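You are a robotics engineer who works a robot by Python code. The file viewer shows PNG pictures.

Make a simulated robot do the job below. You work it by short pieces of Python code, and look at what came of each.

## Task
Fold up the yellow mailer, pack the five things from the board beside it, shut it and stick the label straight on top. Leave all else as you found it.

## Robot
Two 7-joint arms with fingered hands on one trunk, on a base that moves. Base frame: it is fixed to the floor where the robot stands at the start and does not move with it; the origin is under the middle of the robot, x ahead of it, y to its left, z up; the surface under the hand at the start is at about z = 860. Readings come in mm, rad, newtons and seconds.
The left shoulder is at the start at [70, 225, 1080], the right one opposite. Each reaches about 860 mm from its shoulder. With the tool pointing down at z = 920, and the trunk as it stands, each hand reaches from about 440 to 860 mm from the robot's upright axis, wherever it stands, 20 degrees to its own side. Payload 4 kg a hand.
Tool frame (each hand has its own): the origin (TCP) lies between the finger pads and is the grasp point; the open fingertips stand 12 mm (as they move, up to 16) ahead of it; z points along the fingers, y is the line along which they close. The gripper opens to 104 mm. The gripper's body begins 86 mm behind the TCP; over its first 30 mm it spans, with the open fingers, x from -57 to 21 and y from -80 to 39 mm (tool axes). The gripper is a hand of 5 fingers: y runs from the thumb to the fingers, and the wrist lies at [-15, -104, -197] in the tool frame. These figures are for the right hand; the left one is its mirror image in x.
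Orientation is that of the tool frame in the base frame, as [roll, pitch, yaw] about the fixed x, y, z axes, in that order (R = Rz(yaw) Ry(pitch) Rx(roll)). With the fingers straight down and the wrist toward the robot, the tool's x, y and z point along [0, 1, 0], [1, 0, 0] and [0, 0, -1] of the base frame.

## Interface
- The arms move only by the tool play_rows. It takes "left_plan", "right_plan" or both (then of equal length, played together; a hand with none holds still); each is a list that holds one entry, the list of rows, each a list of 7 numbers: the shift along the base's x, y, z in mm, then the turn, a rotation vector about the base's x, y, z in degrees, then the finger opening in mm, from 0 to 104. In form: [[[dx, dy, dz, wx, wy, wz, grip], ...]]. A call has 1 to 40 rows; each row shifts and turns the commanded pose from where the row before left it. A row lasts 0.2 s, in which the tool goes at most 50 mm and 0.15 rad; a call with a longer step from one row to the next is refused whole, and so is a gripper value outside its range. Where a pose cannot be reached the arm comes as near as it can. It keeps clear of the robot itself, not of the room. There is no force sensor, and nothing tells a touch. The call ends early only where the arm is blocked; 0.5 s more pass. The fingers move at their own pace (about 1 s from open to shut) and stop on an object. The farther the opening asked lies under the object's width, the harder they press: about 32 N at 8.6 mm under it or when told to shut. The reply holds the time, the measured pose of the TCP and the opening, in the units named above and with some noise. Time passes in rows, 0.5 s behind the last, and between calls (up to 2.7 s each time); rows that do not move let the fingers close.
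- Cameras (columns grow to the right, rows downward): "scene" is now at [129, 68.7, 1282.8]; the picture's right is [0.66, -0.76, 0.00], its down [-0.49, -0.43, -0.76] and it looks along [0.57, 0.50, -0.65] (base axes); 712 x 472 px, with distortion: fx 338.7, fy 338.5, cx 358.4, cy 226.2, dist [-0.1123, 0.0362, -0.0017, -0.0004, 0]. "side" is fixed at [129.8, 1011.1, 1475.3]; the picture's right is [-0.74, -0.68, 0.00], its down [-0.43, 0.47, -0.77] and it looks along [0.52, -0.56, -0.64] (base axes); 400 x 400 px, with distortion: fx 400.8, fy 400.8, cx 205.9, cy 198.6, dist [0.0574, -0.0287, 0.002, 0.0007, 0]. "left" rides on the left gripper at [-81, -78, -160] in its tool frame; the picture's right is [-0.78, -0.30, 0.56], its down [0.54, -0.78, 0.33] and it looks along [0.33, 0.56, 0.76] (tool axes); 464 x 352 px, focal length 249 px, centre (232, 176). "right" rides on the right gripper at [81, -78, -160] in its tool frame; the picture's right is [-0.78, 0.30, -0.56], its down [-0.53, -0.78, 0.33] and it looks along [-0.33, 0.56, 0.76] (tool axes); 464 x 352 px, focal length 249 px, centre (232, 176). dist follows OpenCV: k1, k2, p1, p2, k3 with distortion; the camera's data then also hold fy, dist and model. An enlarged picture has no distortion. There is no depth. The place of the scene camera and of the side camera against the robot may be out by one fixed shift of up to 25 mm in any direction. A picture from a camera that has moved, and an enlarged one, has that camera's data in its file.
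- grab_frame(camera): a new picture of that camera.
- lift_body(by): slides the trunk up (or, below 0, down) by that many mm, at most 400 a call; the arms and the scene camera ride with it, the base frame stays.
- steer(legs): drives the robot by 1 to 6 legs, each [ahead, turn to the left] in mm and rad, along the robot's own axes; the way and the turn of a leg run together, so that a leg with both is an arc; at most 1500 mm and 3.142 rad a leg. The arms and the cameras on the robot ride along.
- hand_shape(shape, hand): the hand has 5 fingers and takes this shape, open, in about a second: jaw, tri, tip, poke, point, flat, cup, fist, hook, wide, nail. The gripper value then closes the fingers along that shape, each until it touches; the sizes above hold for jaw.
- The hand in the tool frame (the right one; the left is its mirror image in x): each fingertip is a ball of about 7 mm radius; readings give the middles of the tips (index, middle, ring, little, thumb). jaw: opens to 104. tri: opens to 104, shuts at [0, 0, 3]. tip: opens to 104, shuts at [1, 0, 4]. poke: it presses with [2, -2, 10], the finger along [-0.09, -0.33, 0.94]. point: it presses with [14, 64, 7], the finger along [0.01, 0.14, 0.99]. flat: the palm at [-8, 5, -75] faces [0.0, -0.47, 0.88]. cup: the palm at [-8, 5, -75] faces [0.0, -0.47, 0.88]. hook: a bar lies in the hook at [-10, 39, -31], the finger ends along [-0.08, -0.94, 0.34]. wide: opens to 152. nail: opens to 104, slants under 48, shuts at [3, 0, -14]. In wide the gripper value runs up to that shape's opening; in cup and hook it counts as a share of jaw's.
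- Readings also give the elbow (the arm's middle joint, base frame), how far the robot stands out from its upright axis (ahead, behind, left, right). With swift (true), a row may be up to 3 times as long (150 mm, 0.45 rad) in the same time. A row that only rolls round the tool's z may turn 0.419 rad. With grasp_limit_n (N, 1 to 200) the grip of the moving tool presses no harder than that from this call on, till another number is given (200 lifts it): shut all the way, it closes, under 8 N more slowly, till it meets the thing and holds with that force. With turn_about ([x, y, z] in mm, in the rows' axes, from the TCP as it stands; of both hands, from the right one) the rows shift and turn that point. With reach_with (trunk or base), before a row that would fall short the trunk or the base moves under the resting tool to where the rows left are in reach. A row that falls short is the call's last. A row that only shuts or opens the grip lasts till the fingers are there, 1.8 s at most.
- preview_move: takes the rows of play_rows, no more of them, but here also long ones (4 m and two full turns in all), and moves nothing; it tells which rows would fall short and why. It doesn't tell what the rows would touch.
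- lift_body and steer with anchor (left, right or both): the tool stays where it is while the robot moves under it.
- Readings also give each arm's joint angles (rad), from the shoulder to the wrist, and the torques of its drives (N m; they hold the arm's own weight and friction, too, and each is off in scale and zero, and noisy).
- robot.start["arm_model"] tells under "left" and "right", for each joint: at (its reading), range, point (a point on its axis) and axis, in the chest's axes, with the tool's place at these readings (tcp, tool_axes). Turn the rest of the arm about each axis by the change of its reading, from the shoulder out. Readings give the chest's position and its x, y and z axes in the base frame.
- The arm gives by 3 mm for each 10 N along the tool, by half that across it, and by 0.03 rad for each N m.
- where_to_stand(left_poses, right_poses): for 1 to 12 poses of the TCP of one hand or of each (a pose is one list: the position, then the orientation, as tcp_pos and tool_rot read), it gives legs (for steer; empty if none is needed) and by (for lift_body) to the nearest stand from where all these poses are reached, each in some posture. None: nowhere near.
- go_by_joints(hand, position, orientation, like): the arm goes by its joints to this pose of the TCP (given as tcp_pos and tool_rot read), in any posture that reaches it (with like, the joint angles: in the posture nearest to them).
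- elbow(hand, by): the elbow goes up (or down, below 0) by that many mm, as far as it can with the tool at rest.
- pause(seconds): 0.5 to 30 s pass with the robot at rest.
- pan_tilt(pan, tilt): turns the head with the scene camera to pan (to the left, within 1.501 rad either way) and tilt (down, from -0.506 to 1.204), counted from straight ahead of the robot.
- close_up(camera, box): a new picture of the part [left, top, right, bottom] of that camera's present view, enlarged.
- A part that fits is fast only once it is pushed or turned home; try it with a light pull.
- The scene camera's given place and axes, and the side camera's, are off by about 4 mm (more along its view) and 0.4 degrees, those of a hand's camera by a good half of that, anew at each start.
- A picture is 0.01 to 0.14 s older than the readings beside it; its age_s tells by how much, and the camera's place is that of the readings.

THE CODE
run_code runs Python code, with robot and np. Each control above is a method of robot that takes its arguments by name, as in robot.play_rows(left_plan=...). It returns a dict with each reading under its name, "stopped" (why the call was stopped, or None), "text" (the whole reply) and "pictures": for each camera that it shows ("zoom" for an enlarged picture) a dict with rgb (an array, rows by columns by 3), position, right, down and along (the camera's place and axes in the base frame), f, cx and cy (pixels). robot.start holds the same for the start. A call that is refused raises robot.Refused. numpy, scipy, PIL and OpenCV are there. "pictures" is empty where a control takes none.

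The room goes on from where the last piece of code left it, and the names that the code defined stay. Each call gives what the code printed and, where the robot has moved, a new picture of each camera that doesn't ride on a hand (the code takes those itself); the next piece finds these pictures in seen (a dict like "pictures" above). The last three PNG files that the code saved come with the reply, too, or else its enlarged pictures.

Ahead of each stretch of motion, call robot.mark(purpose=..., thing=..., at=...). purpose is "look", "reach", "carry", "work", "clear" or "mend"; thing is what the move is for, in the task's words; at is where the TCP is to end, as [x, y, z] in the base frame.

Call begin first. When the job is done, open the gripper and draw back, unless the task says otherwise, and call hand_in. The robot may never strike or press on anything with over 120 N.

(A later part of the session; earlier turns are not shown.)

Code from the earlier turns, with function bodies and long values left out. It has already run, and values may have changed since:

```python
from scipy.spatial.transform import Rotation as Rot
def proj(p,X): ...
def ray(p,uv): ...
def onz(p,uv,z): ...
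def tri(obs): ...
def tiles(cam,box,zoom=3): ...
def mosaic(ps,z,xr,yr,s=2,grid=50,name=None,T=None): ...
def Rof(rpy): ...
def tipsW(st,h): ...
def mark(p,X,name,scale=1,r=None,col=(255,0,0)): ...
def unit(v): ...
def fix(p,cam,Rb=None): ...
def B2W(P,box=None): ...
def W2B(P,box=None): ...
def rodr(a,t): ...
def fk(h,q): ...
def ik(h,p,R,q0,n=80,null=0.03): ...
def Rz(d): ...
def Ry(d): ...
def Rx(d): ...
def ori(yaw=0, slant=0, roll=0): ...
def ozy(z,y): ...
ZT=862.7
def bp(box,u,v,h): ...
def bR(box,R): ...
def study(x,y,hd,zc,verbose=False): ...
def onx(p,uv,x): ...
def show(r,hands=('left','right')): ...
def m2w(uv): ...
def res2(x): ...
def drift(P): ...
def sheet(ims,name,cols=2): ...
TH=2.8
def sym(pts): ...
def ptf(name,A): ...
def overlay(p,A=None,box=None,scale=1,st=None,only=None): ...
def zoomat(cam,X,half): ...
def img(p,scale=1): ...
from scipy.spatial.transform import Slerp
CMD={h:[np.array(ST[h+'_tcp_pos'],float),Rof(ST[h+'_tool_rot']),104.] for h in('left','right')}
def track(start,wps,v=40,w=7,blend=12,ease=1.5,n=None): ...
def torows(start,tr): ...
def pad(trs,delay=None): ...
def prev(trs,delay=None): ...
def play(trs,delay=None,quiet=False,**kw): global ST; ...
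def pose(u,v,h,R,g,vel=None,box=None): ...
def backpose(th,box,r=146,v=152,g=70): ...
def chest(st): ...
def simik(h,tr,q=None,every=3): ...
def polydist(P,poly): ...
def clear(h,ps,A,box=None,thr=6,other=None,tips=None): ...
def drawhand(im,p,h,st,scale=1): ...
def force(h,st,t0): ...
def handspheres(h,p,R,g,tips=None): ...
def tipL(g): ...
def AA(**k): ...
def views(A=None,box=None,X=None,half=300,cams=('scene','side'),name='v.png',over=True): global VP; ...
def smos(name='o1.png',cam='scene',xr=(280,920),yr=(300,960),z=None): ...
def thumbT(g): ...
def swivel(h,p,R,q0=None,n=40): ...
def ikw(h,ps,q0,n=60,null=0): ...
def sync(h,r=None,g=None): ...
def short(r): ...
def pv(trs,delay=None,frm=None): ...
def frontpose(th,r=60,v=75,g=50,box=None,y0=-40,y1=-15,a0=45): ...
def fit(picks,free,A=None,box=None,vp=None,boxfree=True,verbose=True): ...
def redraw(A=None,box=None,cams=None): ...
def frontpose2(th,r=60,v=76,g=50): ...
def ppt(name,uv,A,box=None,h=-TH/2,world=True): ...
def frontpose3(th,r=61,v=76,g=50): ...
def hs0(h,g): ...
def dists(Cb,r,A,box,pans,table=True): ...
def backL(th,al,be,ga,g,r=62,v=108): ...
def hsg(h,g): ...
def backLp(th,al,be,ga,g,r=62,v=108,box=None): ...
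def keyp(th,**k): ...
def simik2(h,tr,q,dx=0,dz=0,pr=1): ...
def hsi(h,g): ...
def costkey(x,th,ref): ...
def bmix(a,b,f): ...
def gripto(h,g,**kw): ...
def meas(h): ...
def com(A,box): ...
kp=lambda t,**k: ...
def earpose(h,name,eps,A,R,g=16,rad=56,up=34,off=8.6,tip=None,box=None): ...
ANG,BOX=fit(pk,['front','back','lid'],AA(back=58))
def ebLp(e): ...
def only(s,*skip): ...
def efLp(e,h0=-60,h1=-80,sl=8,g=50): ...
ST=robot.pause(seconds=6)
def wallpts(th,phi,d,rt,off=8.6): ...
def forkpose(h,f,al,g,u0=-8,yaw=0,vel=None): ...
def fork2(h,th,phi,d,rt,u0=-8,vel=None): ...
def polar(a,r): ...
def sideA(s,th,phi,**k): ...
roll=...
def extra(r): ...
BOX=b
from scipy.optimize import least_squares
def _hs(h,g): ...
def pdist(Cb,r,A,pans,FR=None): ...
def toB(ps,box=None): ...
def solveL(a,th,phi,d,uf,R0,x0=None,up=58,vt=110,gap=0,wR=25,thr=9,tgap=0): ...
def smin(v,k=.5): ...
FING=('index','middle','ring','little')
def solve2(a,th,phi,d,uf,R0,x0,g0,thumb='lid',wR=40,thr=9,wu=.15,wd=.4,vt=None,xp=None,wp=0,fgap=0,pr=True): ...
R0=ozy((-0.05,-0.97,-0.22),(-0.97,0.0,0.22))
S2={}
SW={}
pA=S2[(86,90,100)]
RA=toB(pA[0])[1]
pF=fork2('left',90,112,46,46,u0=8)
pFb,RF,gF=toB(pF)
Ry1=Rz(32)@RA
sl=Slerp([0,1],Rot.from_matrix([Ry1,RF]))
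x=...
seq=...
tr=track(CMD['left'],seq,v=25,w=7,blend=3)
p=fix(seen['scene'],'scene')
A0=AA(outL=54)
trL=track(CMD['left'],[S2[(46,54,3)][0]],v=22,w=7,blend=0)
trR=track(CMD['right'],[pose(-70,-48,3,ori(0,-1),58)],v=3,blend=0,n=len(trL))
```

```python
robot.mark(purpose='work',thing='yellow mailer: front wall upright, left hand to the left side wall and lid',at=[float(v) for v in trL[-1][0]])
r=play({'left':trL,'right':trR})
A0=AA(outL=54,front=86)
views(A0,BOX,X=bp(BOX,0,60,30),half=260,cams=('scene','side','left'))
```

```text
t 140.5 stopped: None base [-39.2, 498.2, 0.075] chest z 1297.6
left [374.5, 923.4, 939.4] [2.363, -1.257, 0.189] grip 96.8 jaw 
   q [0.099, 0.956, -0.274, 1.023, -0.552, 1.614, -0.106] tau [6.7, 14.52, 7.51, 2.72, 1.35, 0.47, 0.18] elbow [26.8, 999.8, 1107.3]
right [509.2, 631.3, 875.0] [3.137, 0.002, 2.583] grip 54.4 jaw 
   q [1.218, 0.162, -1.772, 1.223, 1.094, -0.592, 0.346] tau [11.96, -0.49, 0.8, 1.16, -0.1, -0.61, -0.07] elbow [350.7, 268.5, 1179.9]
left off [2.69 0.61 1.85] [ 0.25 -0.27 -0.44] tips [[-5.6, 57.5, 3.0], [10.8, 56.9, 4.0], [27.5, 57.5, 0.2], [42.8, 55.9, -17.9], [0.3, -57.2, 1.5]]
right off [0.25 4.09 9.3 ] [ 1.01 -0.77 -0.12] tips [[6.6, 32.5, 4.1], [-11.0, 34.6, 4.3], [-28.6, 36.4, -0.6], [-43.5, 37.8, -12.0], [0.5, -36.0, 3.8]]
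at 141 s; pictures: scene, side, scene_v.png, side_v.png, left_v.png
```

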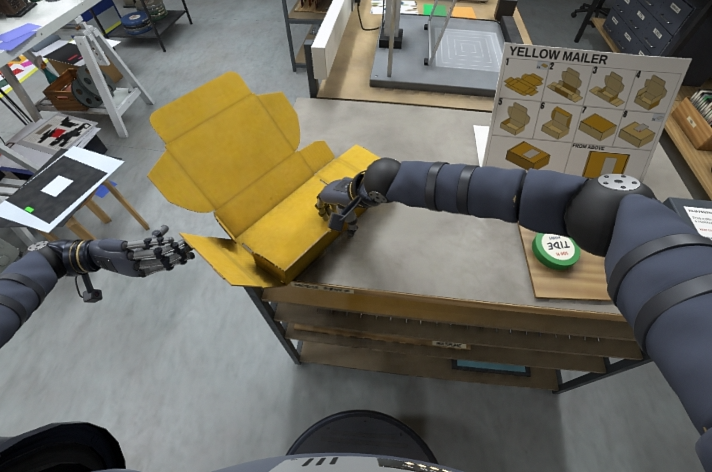

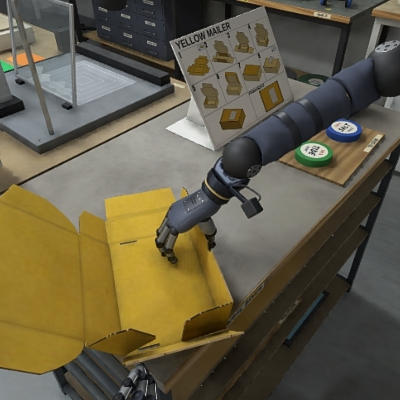

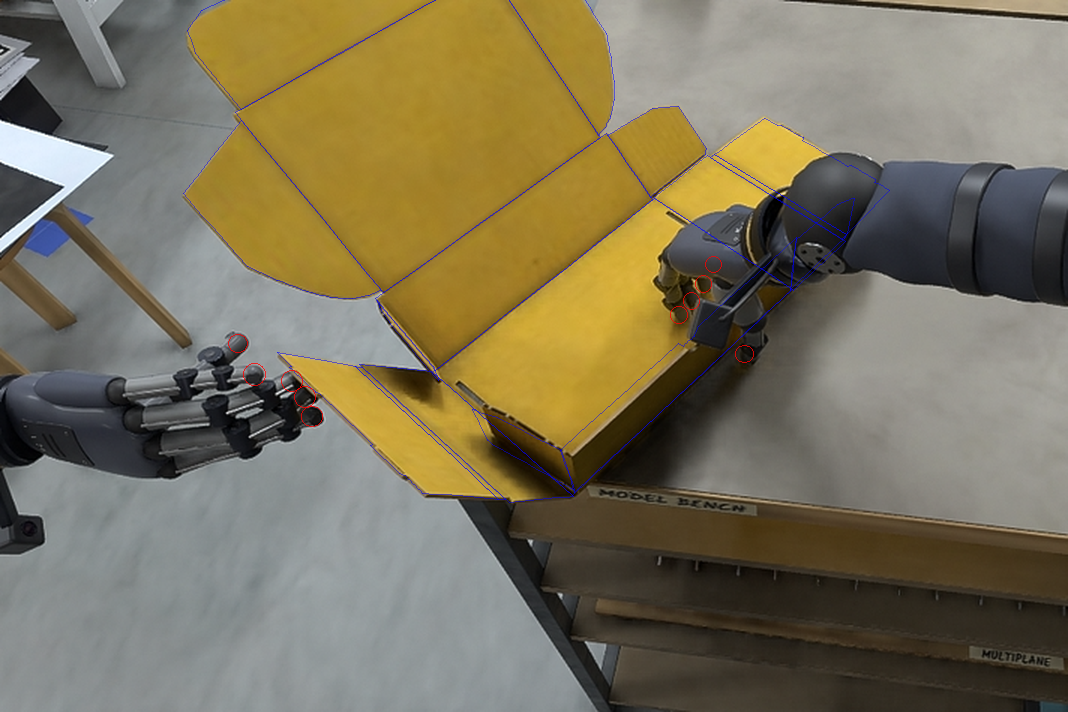

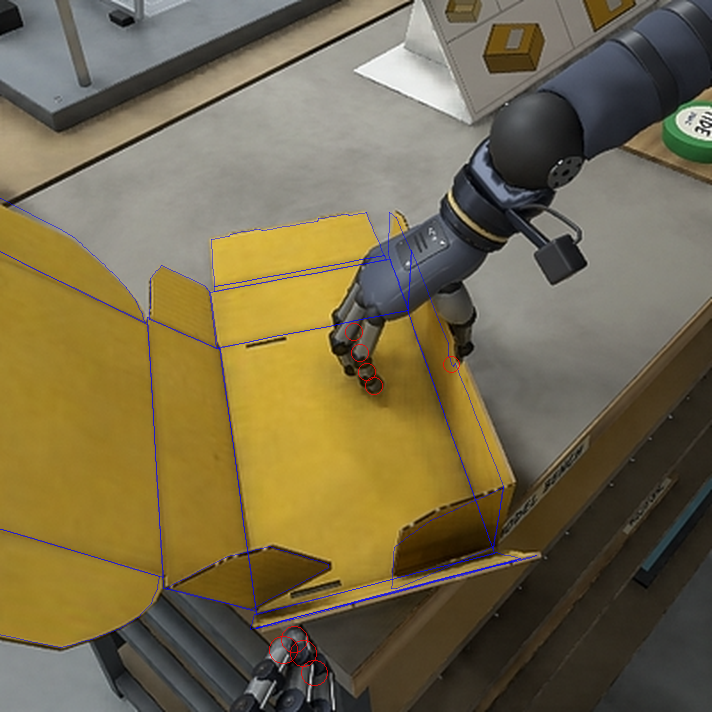

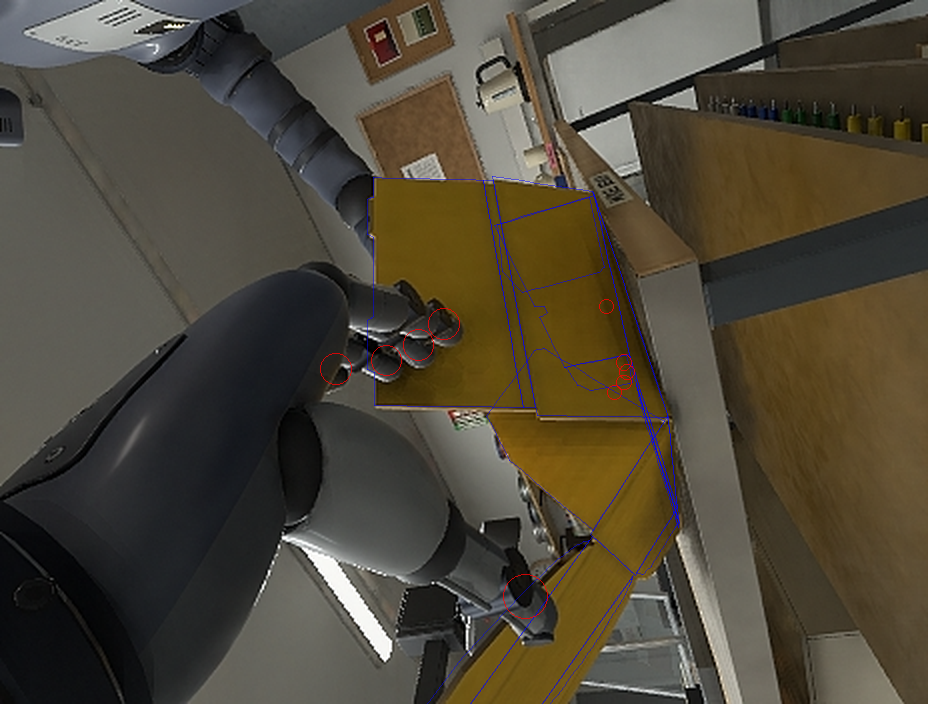

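```python
for a in(76,78,80,82,84,86,88):
    A_=AA(front=a); X=ppt('front',(-157.6,126),A_); print(a,[ (proj(VP[c][0],X)[0]*VP[c][1]).round() for c in('side','scene')])
from PIL import Image
z1=zoomat('side',bp(BOX,-70,110,50),70); z2=zoomat('scene',bp(BOX,-70,110,50),70)
overlay(z1,AA(outL=54,front=80),BOX,1.78,ST).save('a.png'); overlay(z2,AA(outL=54,front=80),BOX,1.5,ST).save('b.png')
```

```text
76 [array([522., 484.]), array([574., 462.])]
78 [array([518., 485.]), array([571., 460.])]
80 [array([515., 485.]), array([568., 457.])]
82 [array([511., 485.]), array([566., 455.])]
84 [array([508., 486.]), array([563., 452.])]
86 [array([504., 487.]), array([561., 450.])]
88 [array([500., 487.]), array([558., 448.])]
at 141 s; pictures: a.png, b.png
```

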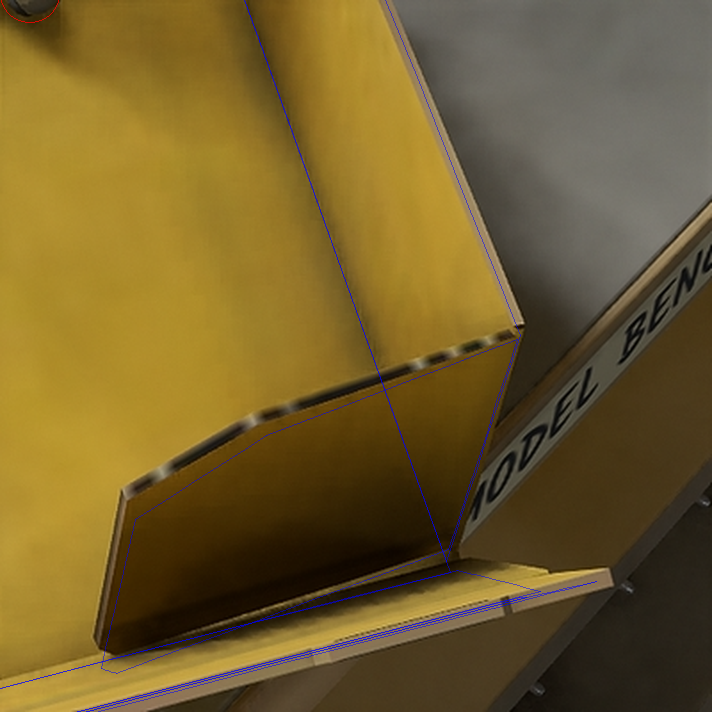

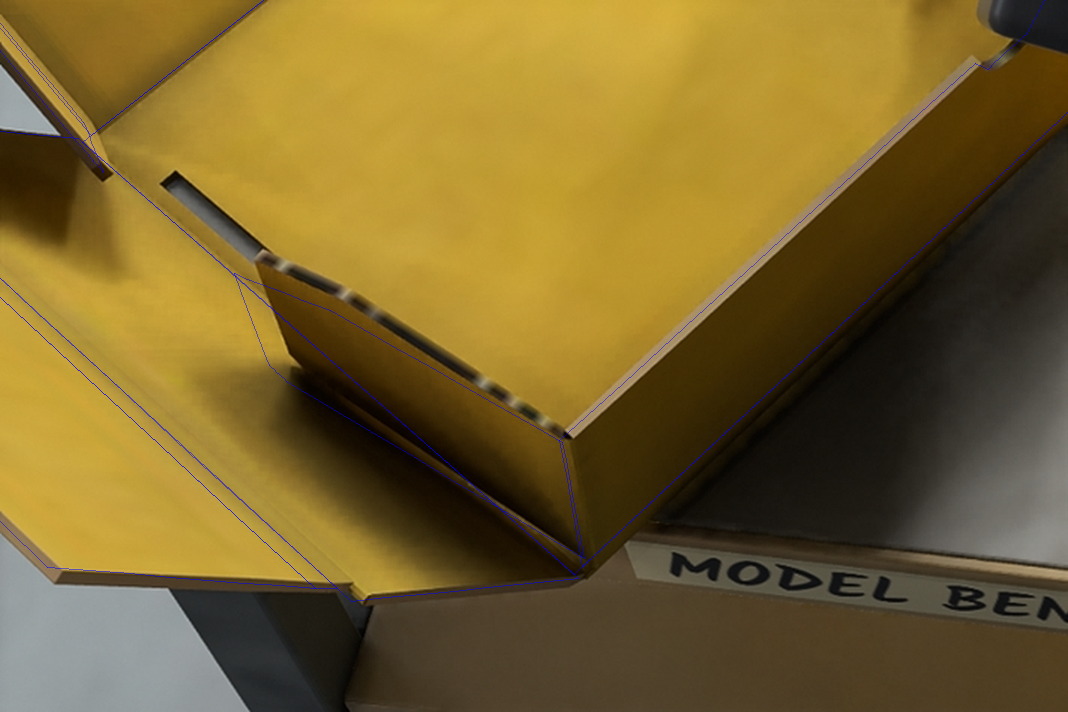

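```python
def pivot(ps,t,R_,g=None):
    c=ps[0]+ps[1]@np.array(t,float); return (c-R_@np.array(t,float),R_,ps[2] if g is None else g)
pR=pivot(CMD['right'],(-3,36,4),bR(BOX,ori(0,-9.0)))
def adj(ps,dw=(-2.0,-0.8,-1.0),dg=1.5): return (ps[0]+np.array(dw),ps[1],min(104,ps[2]+dg))
seq=[adj(S2[k][0]) for k in [(46,68,3),(46,82,3),(60,82,3),(74,82,3),(86,84,3)]]
trL=track(CMD['left'],seq,v=12,w=7,blend=4)
trR=track(CMD['right'],[pR],v=3,w=1.5,blend=0)
print(len(trL),len(trR))
if pv({'left':trL,'right':trR}):
    robot.mark(purpose='work',thing='yellow mailer: stand up the back wall and the left side wall',at=[float(v) for v in trL[-1][0]])
    r=play({'left':trL,'right':trR})
    A0=sideA('L',84,3,front=88,back=86,efL=86,ebL=85)
    views(A0,BOX,X=bp(BOX,0,60,60),half=240,cams=('scene','side','left'))
```

```text
13 7
13 rows; every row is in reach left 
t 143.6 stopped: None base [-39.2, 498.2, 0.075] chest z 1300.2
left [399.6, 841.2, 975.9] [2.356, -1.257, 0.204] grip 15.9 jaw 
   q [0.016, 0.97, -0.255, 1.396, -0.545, 1.311, 0.023] tau [8.33, 11.16, 8.05, 3.86, 1.63, 0.27, 0.12] elbow [11.3, 1001.1, 1107.6]
right [509.1, 631.0, 877.3] [-3.011, -0.003, 2.587] grip 46.3 jaw 
   q [1.26, 0.08, -1.787, 1.112, 1.279, -0.717, 0.218] tau [12.31, -2.26, 1.39, 1.19, -0.17, -0.34, -0.01] elbow [352.3, 297.8, 1194.3]
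left off [0.42 3.35 0.18] [ 0.1  -0.26  0.04] tips [[-4.9, 9.2, 3.4], [10.6, 14.6, 2.9], [27.7, 17.8, 0.3], [43.2, 34.0, -10.7], [-2.5, -4.7, -0.2]]
right off [-0.38  2.94  6.65] [ 1.38 -0.65  0.11] tips [[6.4, 25.0, 4.0], [-11.4, 29.1, 2.1], [-27.4, 23.9, -0.7], [-43.1, 26.1, -12.1], [-1.2, -35.3, 2.7]]
at 144 s; pictures: scene, side, scene_v.png, side_v.png, left_v.png
```

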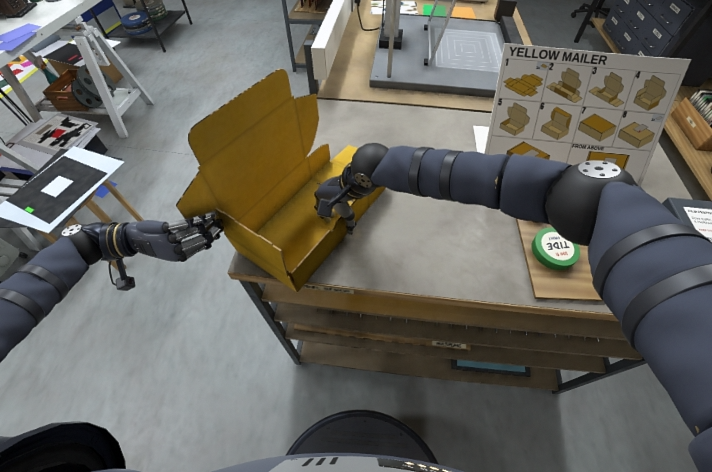

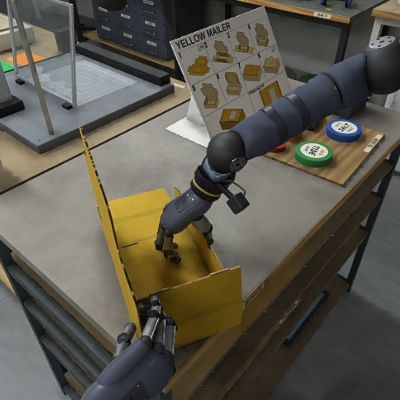

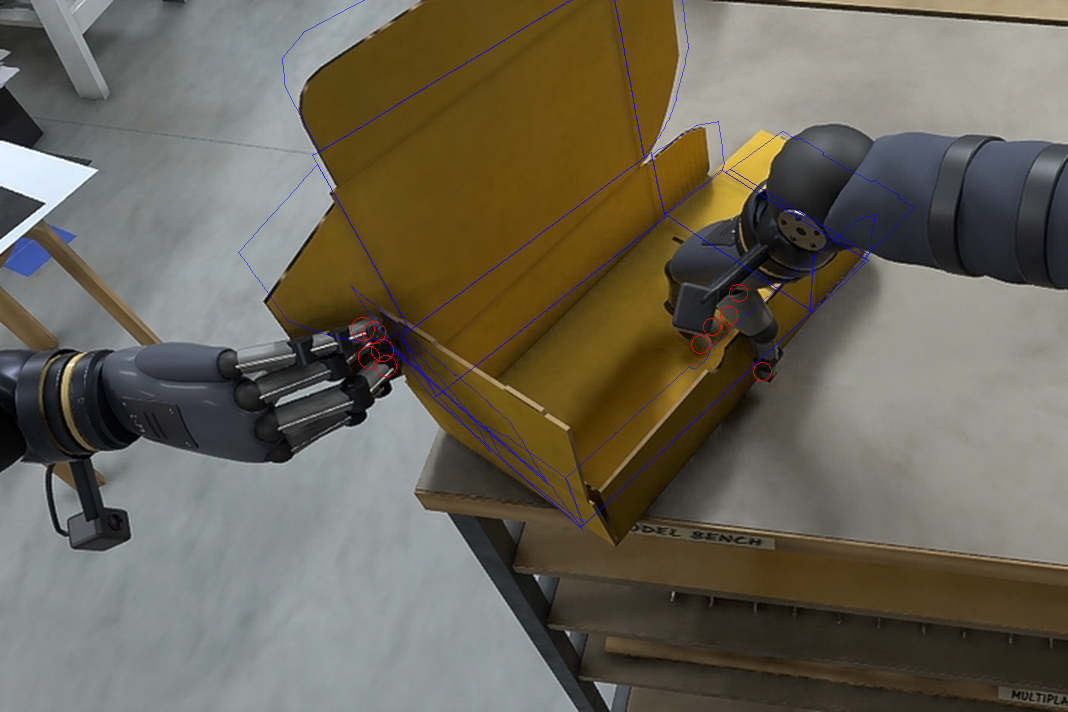

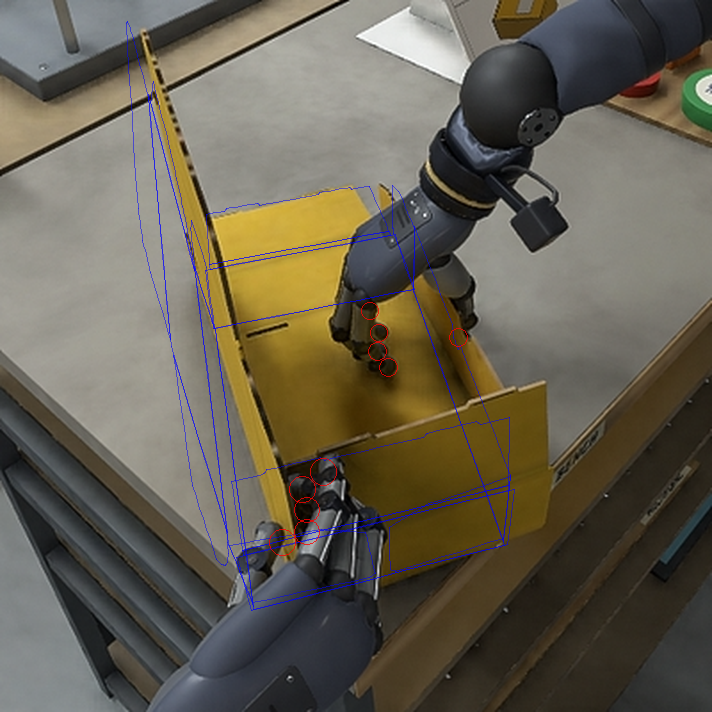

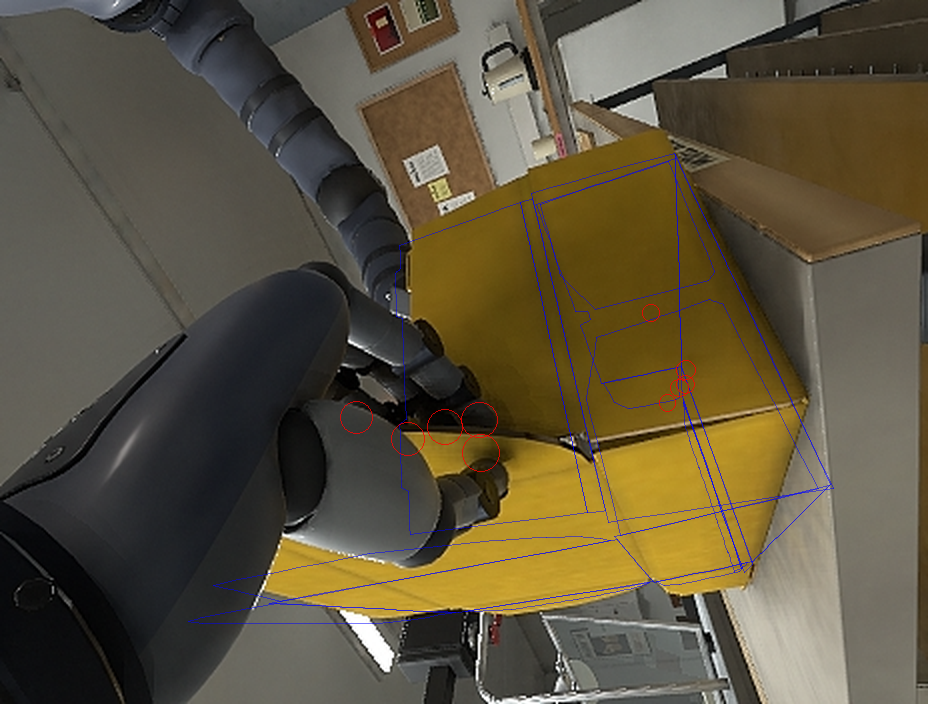

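```python
print(CMD['left'][2],CMD['right'][2],[round(t[2]) for t in trL]); print(extra(r))
picks=[('scene',(616,545),'outL',(-85.8,128.5),-2.8),('scene',(568,428),'inL',(-78.4,280)),('scene',(763,130),'inR',(78.4,-280)),('scene',(266,300),'flL',(229.5,181.4)),('scene',(335,193),'lid',(322.3,118)),('scene',(704,127),'ebR',(139.4,-205.4)),
('side',(546,381),'inL',(-78.4,280)),('side',(548,527),'outL',(-85.8,128.5),-2.8),('side',(354,189),'inR',(-78.4,-280)),
('left',(668,130),'outL',(-85.8,128.5),-2.8),('left',(806,401),'outL',(85.8,128.5),-2.8),('left',(527,171),'outL',(-85.8,202.5),-2.8),('scene',(597,490),'front',(-157.6,126))]
A1,B1=fit(picks,['outL','spL+inL','back','lid','front','flL'],A0,BOX)
print(B1,np.degrees(B1['yaw'])); redraw(A1,B1)
for h in CMD: print(h,(W2B(tipsW(ST,h),B1)-[0,0,ZT]).round(1))
```

```text
81.05381691298906 58.0 [100, 101, 101, 102, 102, 102, 100, 99, 96, 93, 88, 83, 81]
["left joints allow a turn about the tool's z of: [2.443, -5.411]", "right joints allow a turn about the tool's z of: [1.396, -0.698]"]
box [495.83 700.52] 64.07 {'outL': 86.2, 'spL+inL': 3.9, 'back': 84.2, 'lid': 8.2, 'front': 92.3, 'flL': -50.2} res mm [ 1.04  0.62  1.51 11.94  0.83  1.88  1.52  3.72  3.22  4.83  1.66  0.22  0.15]
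{'c': array([495.83, 700.52]), 'yaw': np.float64(1.1181738904202752)} 64.06664468280556
left [[ 74.1 146.9 109.8]
 [ 71.8 144.2 125.8]
 [ 72.3 142.8 143.4]
 [ 61.2 151.3 164. ]
 [ 88.5 148.4 109.8]]
right [[-31.9 -38.4   7.4]
 [-29.4 -56.6   8.7]
 [-35.8 -72.   12.1]
 [-33.8 -88.   23.1]
 [-92.  -39.9  16.5]]
at 144 s; pictures: scene_v.png, side_v.png, left_v.png
```

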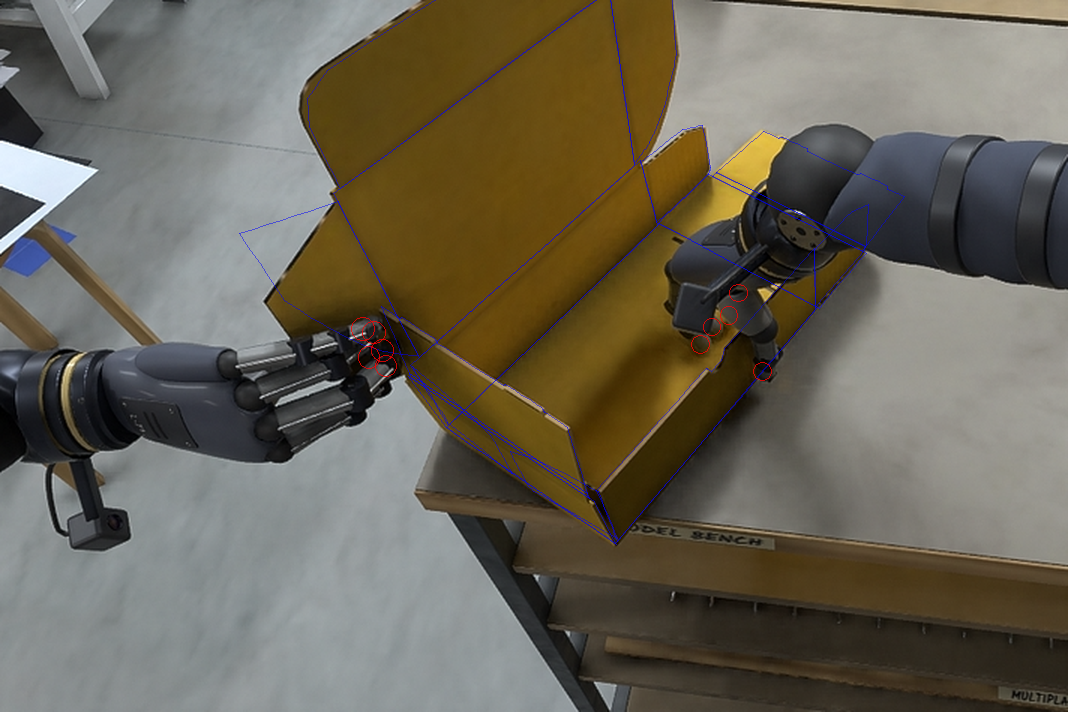

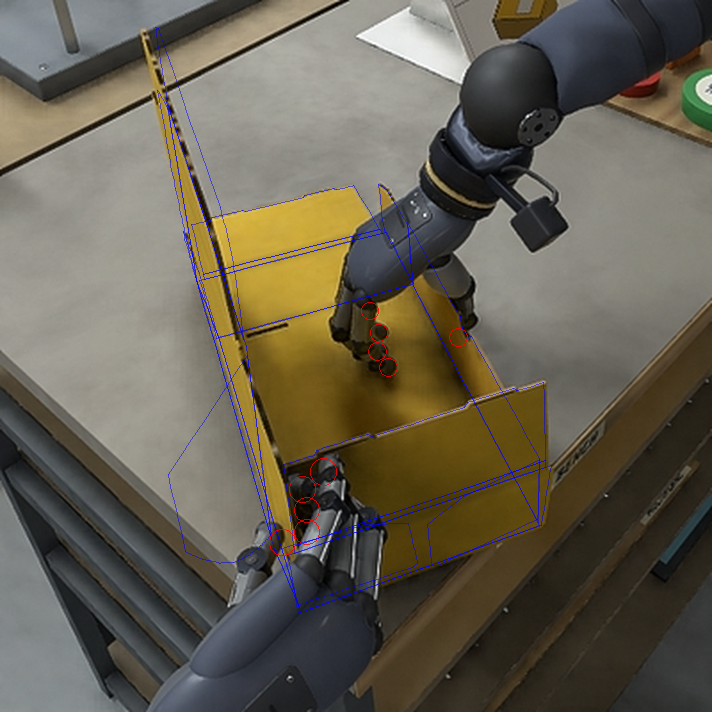

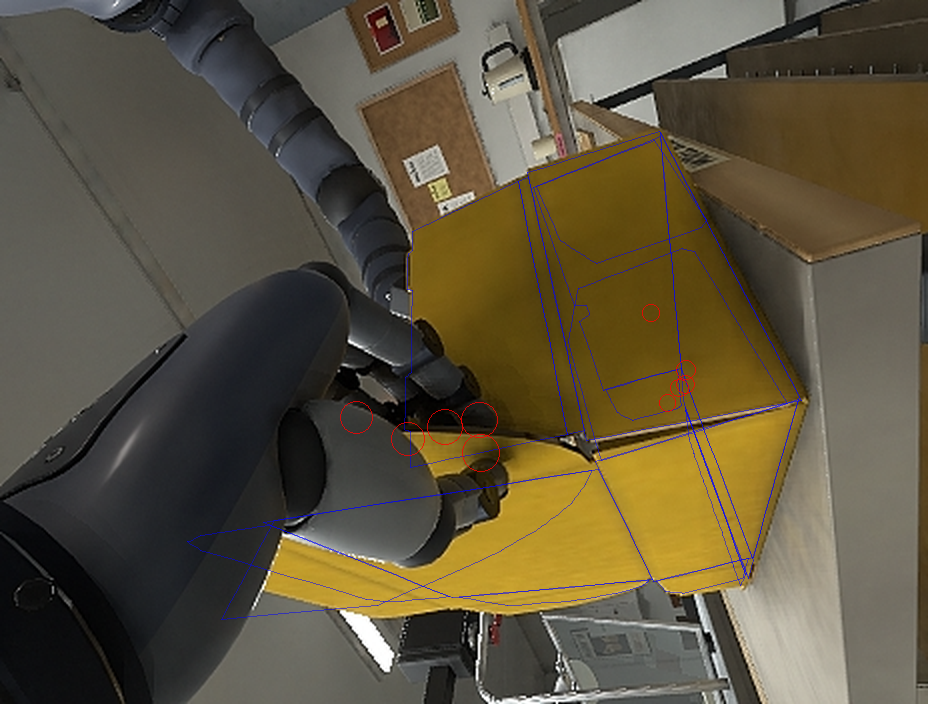

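```python
picks[3]=('scene',(266,300),'flL',(293.3,181.4)); picks.append(('side',(145,30),'tuck',(390,-91)))
A1,B1=fit(picks,['outL','spL+inL','back','lid','front','flL'],A0,BOX)
BOX=B1; ANG.update(A1)
z1=zoomat('scene',bp(BOX,-80,120,70),45); z2=zoomat('scene',bp(BOX,70,125,70),70); z3=zoomat('left',bp(BOX,80,128,70),50); z4=zoomat('side',bp(BOX,-70,120,100),70)
sheet([img(z1,1),img(z2,1),img(z3,1.3),img(z4,1.3)],'a.png')
print(force('right',ST,np.zeros(7)) if False else '')
```

```text
box [495.85 700.58] 64.24 {'outL': 86.2, 'spL+inL': 3.8, 'back': 87.8, 'lid': 1.9, 'front': 92.6, 'flL': 4.5} res mm [1.   0.36 1.1  0.03 3.13 0.97 1.22 3.56 3.37 4.91 1.99 0.24 0.07 1.12]
at 144 s; pictures: a.png
```

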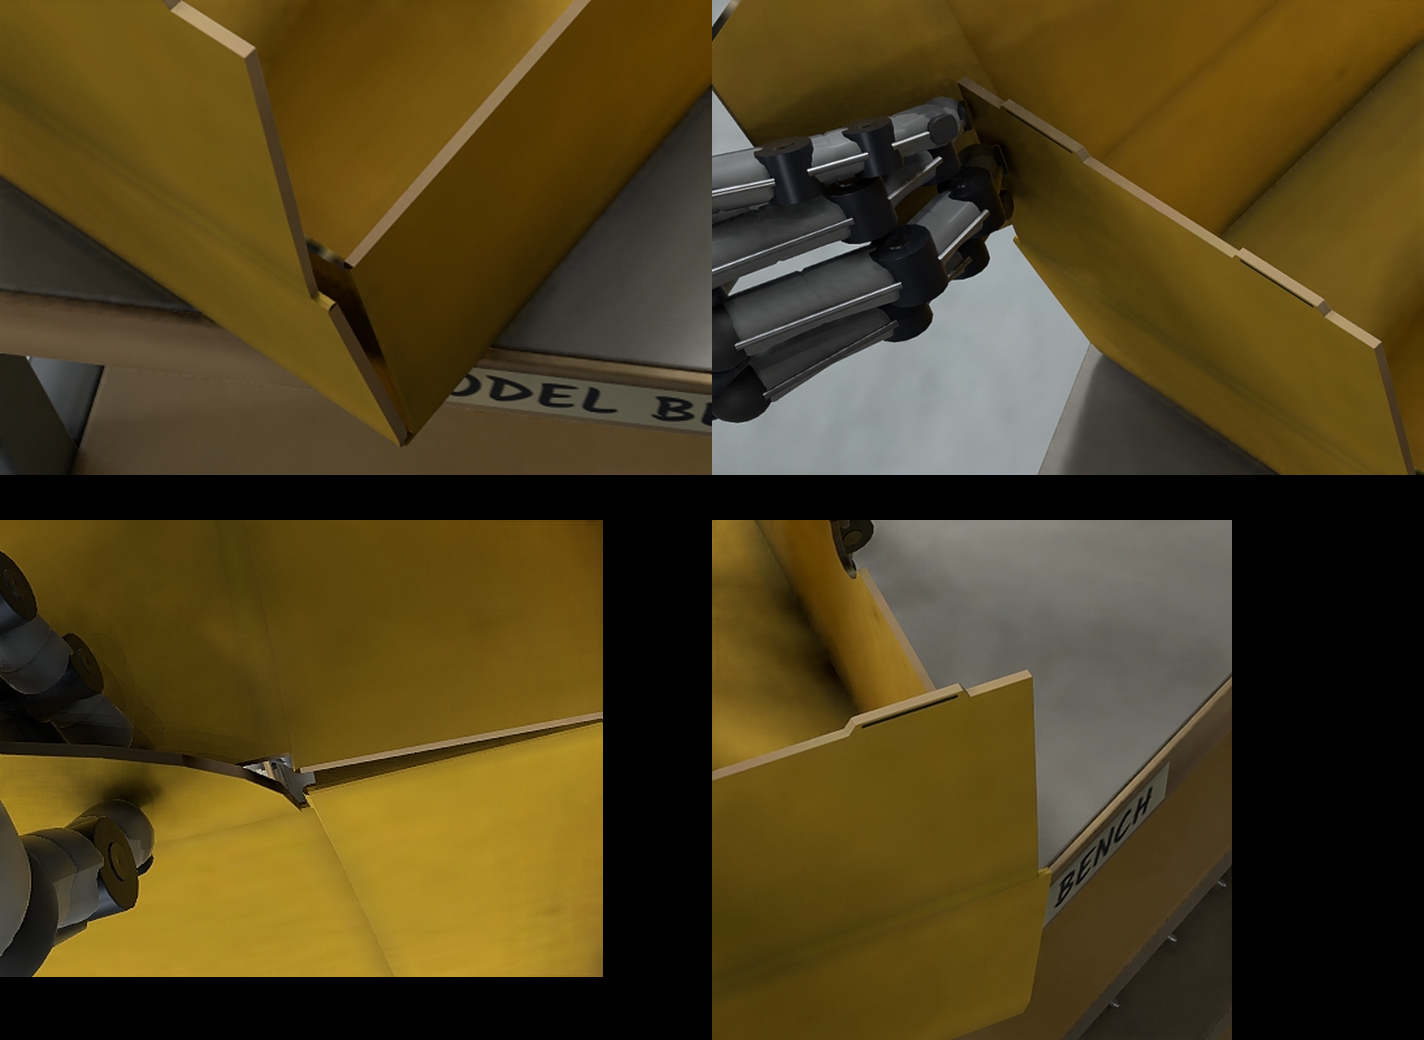

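```python
# right: fingertips stay, hand opens, thumb base goes 6 mm back
pR0=CMD['right']; c=pR0[0]+pR0[1]@np.array([-3,26.5,4.]); Rn=pR0[1]@Rx(0)
ax=pR0[1][:,0]
for sgn in(1,-1):
    Rt=rodr(ax,np.radians(4.5*sgn))@pR0[1]
    if Rt[2,2]>pR0[1][2,2]: Rn=Rt
pR=(c-Rn@np.array([-3,38,4.])+np.array([0,0,-0.5]),Rn,62.0)
print(toB(pR0)[0],toB(pR)[0],toB(pR)[1][:,2])
trR=[(p_,R_,62.0) for p_,R_,g_ in track(CMD['right'],[pR],v=6,w=3,blend=0,ease=0.6,n=2)]
if pv({'right':trR}):
    robot.mark(purpose='mend',thing='yellow mailer: ease the front wall to upright',at=[float(v) for v in pR[0]])
    r=play({'right':trR},quiet=True); print(r['right_grip_width'])
    robot.mark(purpose='mend',thing='yellow mailer: let the lid flap out of the pinch',at=[float(v) for v in CMD['left'][0]])
    r=gripto('left',70); print(r['left_grip_width'])
    views(AA(front=88,back=72),BOX,X=bp(BOX,0,60,60),half=240,cams=('scene','side','left'))
```

```text
[-59.39 -43.8    7.95] [-69.8  -42.68  12.12] [-0.23  0.02 -0.97]
2 rows; every row is in reach right 
left off [0.62 2.05 0.98] [-0.04 -0.11  0.  ] tips 
right off [-0.15  2.93  8.18] [ 1.19 -0.8   0.28] tips [[6.3, 35.5, 4.0], [-10.9, 38.8, 4.3], [-27.8, 38.6, 0.6], [-42.6, 40.0, -12.3], [0.3, -40.0, 3.2]]
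61.2
left off [0.42 1.75 1.08] [-0.1  -0.18 -0.04] tips [[-6.2, 40.4, 3.7], [11.1, 45.9, 4.4], [28.2, 44.9, -0.4], [42.0, 40.9, -12.4], [0.1, -43.4, 3.0]]
right off [0.25 3.33 6.88] [ 1.24 -0.83  0.45] tips 
72.1
at 147 s; pictures: scene, side, scene_v.png, side_v.png, left_v.png
```

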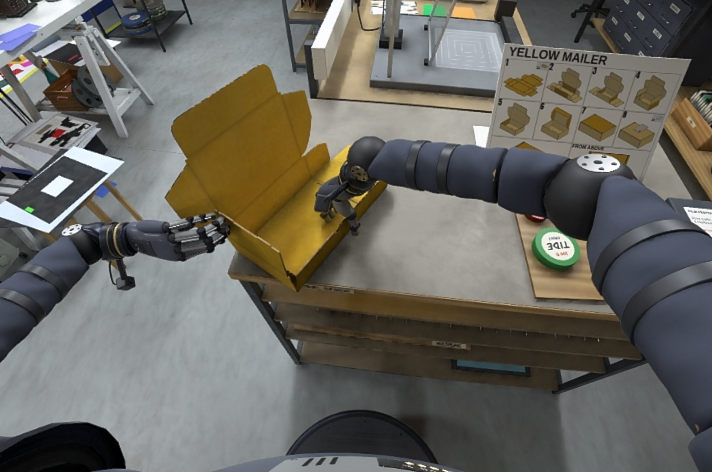

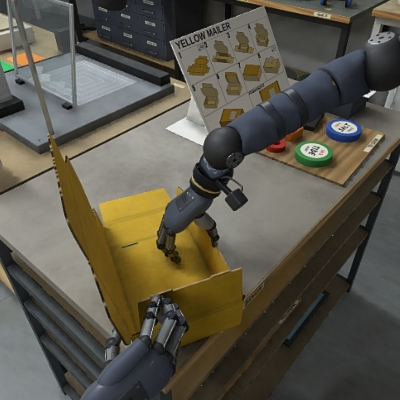

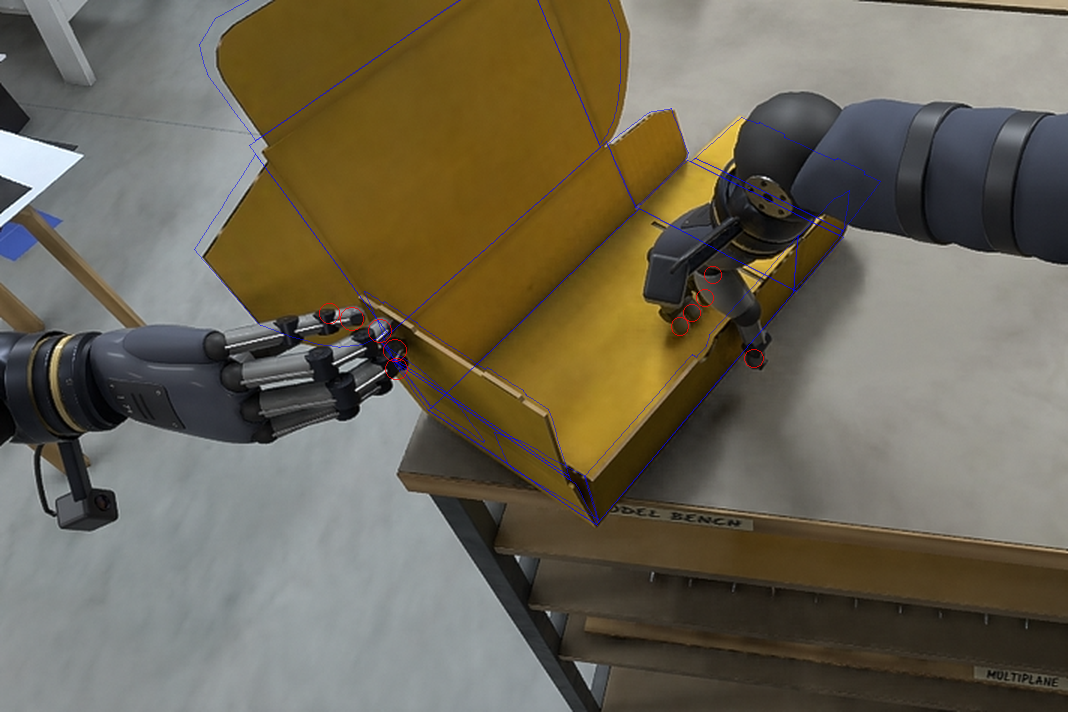

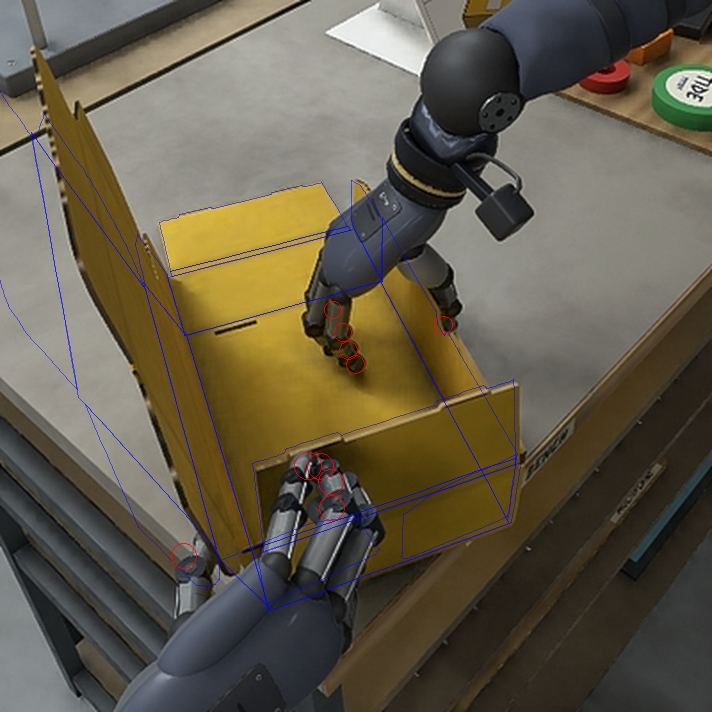

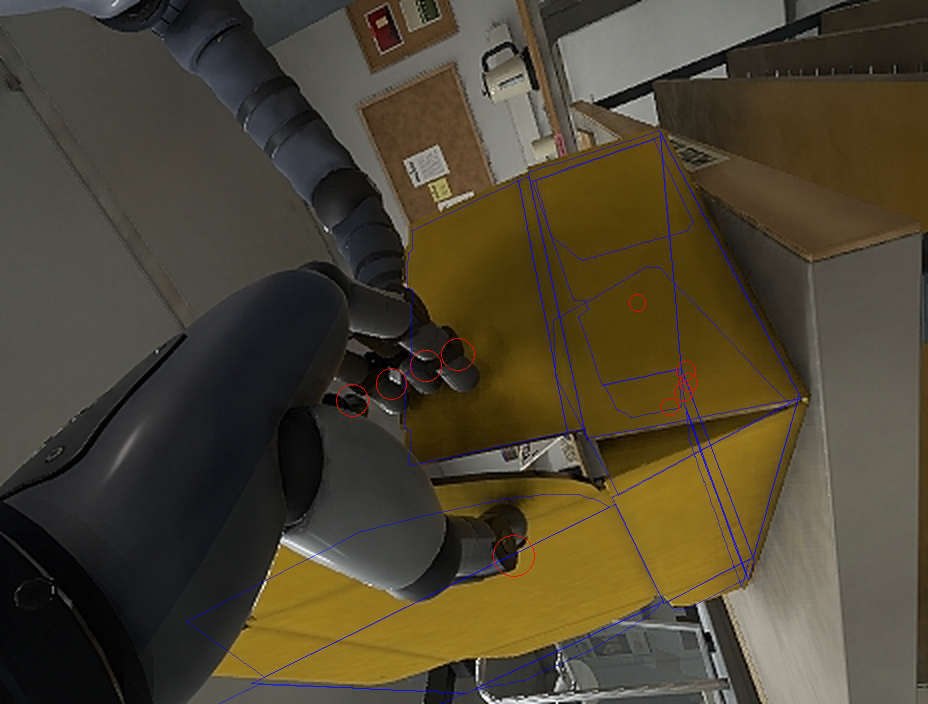

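```python
def solve3(a,th,phi,d,uf,R0,x0,g,thumb='lid',wR=40,thr=9,wu=.1,wd=.4,fgap=0,pr=True):
    A=sideA('L',th,phi,back=a,efL=90,ebL=90,front=87,flL=1); pans=['back','lid','flL','outL','spL','inL','ebL','efL']; FR={k:ptf(k,A) for k in pans}
    Rb,tb=FR['lid']; Ri,ti=FR['inL']; N,C0,r,T0=_hs('left',g); ft=np.char.endswith(N,'tip')&(N!='thumbtip'); tt=np.isin(N,('thumbtip','thumb')); fi=np.isin(N,FING)
    def res(x):
        R=Rot.from_rotvec(x[3:6]).as_matrix()@R0; C=C0@R.T+x[:3]; T=T0@R.T+x[:3]
        qf=(T[:4]-ti)@Ri; sd=-qf[:,2]-TH-7; qt=(T[4]-tb)@Rb
        D=pdist(C,r,A,pans,FR)
        e=[4*(smin(sd)-fgap),wd*(qf[0,1]-209-d),wu*(qf[0,0]-uf)]
        if thumb=='lid': e+=[3*(qt[2]+TH+7.5), 3*max(0,np.minimum(np.minimum(D['lid'],D['flL']),D['back'])[N=='thumbtip'][-1])]
        for p_,v in D.items():
            t_=np.full(len(v),float(thr))
            if p_=='inL': t_[ft]=-1; t_[fi]=2
            if p_=='spL': t_[ft]=2; t_[fi]=2
            if p_ in('back','lid','flL'): t_[tt]=(-1 if thumb=='lid' else 5)
            if p_ in('outL','spL','ebL'): t_[tt]=5
            e+=list(.8*np.maximum(0,t_-v))
        return np.r_[e,wR*x[3:6]]
    s=least_squares(res,x0[:6],x_scale=[10,10,10,.1,.1,.1]); x=s.x
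    R=Rot.from_rotvec(x[3:6]).as_matrix()@R0; T=T0@R.T+x[:3]; qf=(T[:4]-ti)@Ri
    ps=pose(*x[:3],R,float(g))
    if pr:
        print((a,th,phi),'cost %.1f'%s.cost,'p',x[:3].round(),'y',R[:,1].round(2),'z',R[:,2].round(2),'| thumb',T[4].round(),'index',T[0].round(),'d',(qf[:,1]-209).round(),'gap',(-qf[:,2]-TH-7).round(1))
        print('      ',clear('left',ps,A,thr=6))
    return ps,x,A
ANG.update(front=86,back=74,flL=1)
print(toB(CMD['left'])[0],toB(CMD['left'])[1].round(2))
S3={}; x=np.r_[56,140,112,0,0,0]
for st in [(86,90,3,40),(86,90,20,38),(86,90,40,36),(86,90,60,34),(86,90,80,32),(86,90,100,30)]:
    ps,x,A=solve3(*st,15,R0,x,70); S3[st[:3]]=(ps,x,A)
views(ANG,BOX,X=bp(BOX,0,60,60),half=240,cams=('scene','left'))
```

```text
[ 81.61 146.73 113.02] [[ 0.19 -0.97 -0.15]
 [-0.25  0.1  -0.96]
 [ 0.95  0.22 -0.22]]
(86, 90, 3) cost 0.3 p [ 58. 140. 117.] y [-0.98  0.    0.22] z [-0.05 -0.97 -0.22] | thumb [ 99. 137. 107.] index [ 15. 138. 120.] d [40. 56. 73. 91.] gap [ 3.5  0.   1.5 12.5]
       inL/middletip:0.0 inL/ringtip:1.8 inL/indextip:3.5 flL/thumbtip:0.2 flL/thumb:2.4
(86, 90, 20) cost 5.5 p [ 58. 128. 109.] y [-0.97 -0.03  0.25] z [-0.02 -0.98 -0.2 ] | thumb [ 99. 126.  97.] index [ 15. 124. 113.] d [33. 49. 65. 78.] gap [ 0.1  2.   8.8 24.7]
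       lid/thumbtip:3.6 inL/indextip:0.1 inL/middletip:2.0 flL/thumb:0.1 flL/thumbtip:0.1
(86, 90, 40) cost 14.8 p [ 57. 120. 100.] y [-0.96 -0.05  0.26] z [ 0.   -0.98 -0.19] | thumb [ 99. 120.  88.] index [ 15. 116. 104.] d [26. 41. 53. 59.] gap [ 0.   7.6 19.6 39. ]
       lid/thumbtip:0.2 inL/indextip:0.0 flL/thumb:-0.6 flL/thumbtip:0.0
(86, 90, 60) cost 20.1 p [ 57. 115.  92.] y [-0.96 -0.06  0.27] z [ 0.01 -0.98 -0.18] | thumb [ 99. 114.  80.] index [ 15. 110.  97.] d [22. 33. 41. 40.] gap [-0.  12.1 27.7 48. ]
       back/thumbtip:3.7 lid/thumbtip:0.0 inL/indextip:-0.0 flL/thumb:-0.4 flL/thumbtip:0.7
(86, 90, 80) cost 19.4 p [ 57. 109.  85.] y [-0.96 -0.04  0.26] z [-0.01 -0.99 -0.17] | thumb [ 98. 107.  73.] index [ 15. 105.  90.] d [21. 27. 29. 21.] gap [-0.  15.2 32.3 51. ]
       back/thumbtip:0.2 back/thumb:4.3 lid/thumbtip:0.1 ebL/thumbtip:5.0 inL/indextip:-0.0 inL/index:5.5 flL/thumb:0.7 flL/thumbtip:1.7
(86, 90, 100) cost 26.5 p [ 57. 107.  76.] y [-0.96 -0.06  0.28] z [-0.01 -0.97 -0.23] | thumb [ 98. 106.  64.] index [ 15. 102.  82.] d [21. 22. 19.  6.] gap [ 0.3 16.5 33.3 48.9]
       back/thumbtip:0.3 back/thumb:2.9 lid/thumbtip:3.1 ebL/thumbtip:3.9 ebL/thumb:4.0 spL/index:1.6 spL/indextip:3.0 inL/indextip:0.3 inL/index:1.1 flL/thumb:3.1 flL/thumbtip:4.7
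at 147 s; pictures: scene_v.png, left_v.png
```

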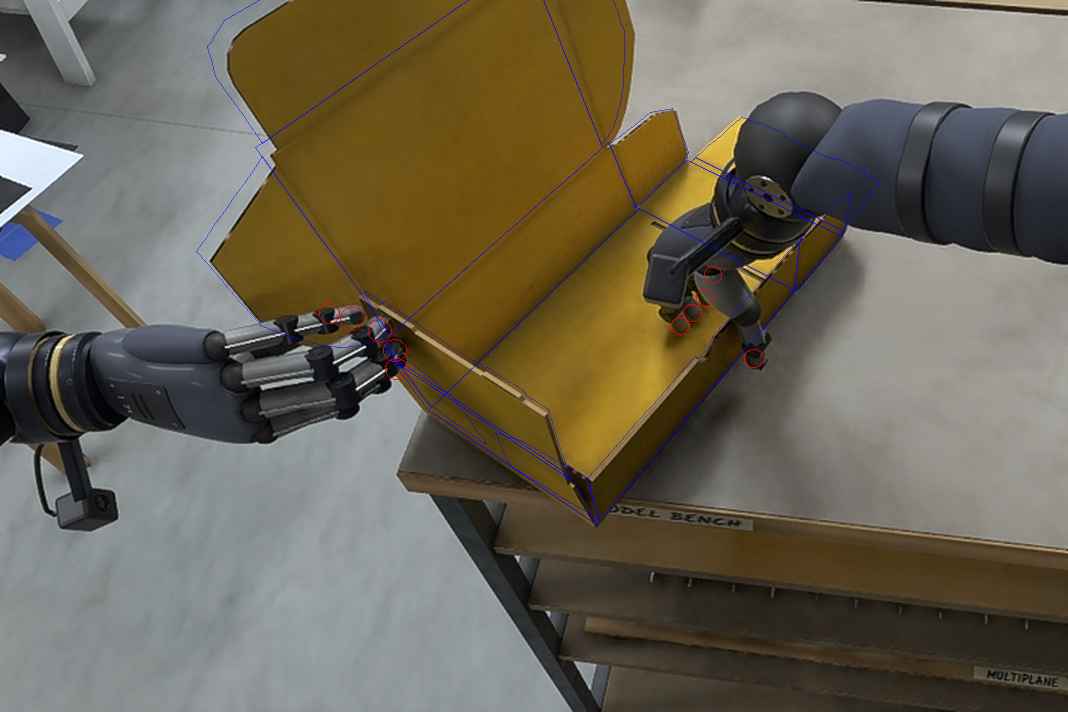

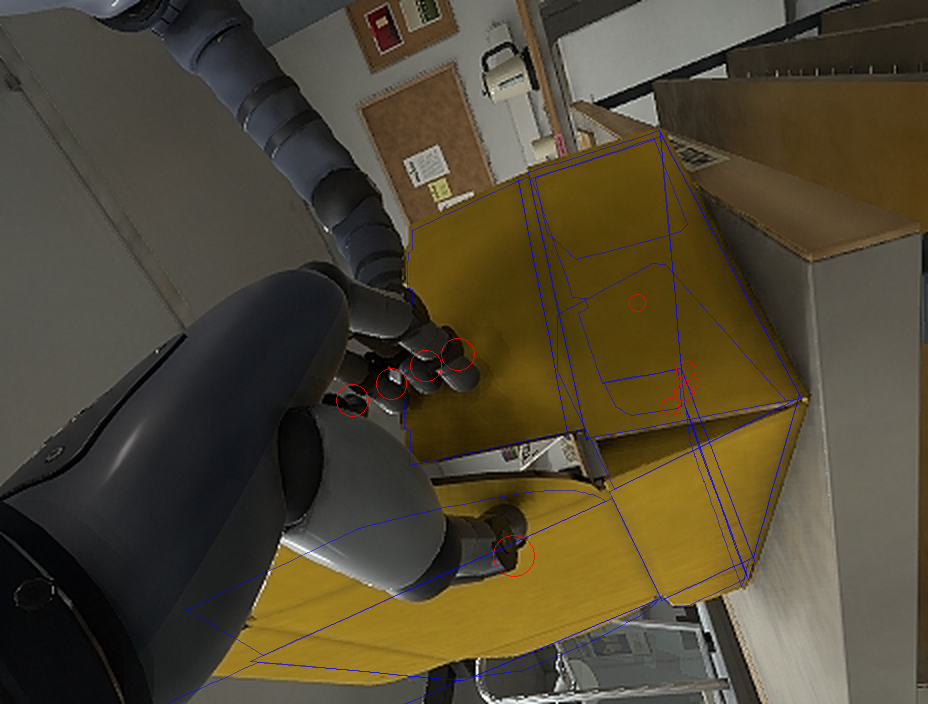

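```python
r=robot.grab_frame(camera='left'); print(r['text'][:1500]); print(r['pictures']['left'].keys())
```

```text
taken
dict_keys(['position', 'right', 'down', 'along', 'f', 'cx', 'cy', 'age_s', 'rgb'])
at 147 s; pictures: none, as the robot has not moved
```

```python
ST=robot.pause(seconds=0.5); print(ST['t'],ST['left_grip_width'],ST['left_fingertips'],ST['right_grip_width'],ST['right_fingertips'])
for h in CMD: print(h,(W2B(tipsW(ST,h))-[0,0,ZT]).round(1))
views(ANG,BOX,X=bp(BOX,0,60,60),half=240,cams=('left',))
```

```text
147.1 47.8 [[-5.5, 27.9, 4.5], [11.3, 34.4, 4.1], [27.9, 27.9, 0.0], [42.3, 30.5, -12.1], [-0.1, -30.6, 2.8]] 62.5 [[5.9, 38.9, 4.3], [-10.9, 38.8, 4.3], [-27.8, 38.6, 0.6], [-42.6, 40.0, -12.3], [-0.6, -38.8, 3.1]]
left [[ 54.5 146.9 114.1]
 [ 51.5 143.9 131.6]
 [ 61.6 143.1 146.8]
 [ 63.7 151.5 163.7]
 [112.5 141.1 106.6]]
right [[ -28.7  -39.7    6.9]
 [ -30.5  -56.4    7. ]
 [ -31.6  -73.3   10.7]
 [ -29.1  -88.4   23. ]
 [-104.8  -38.6   24. ]]
at 147 s; pictures: scene, side, left_v.png
```

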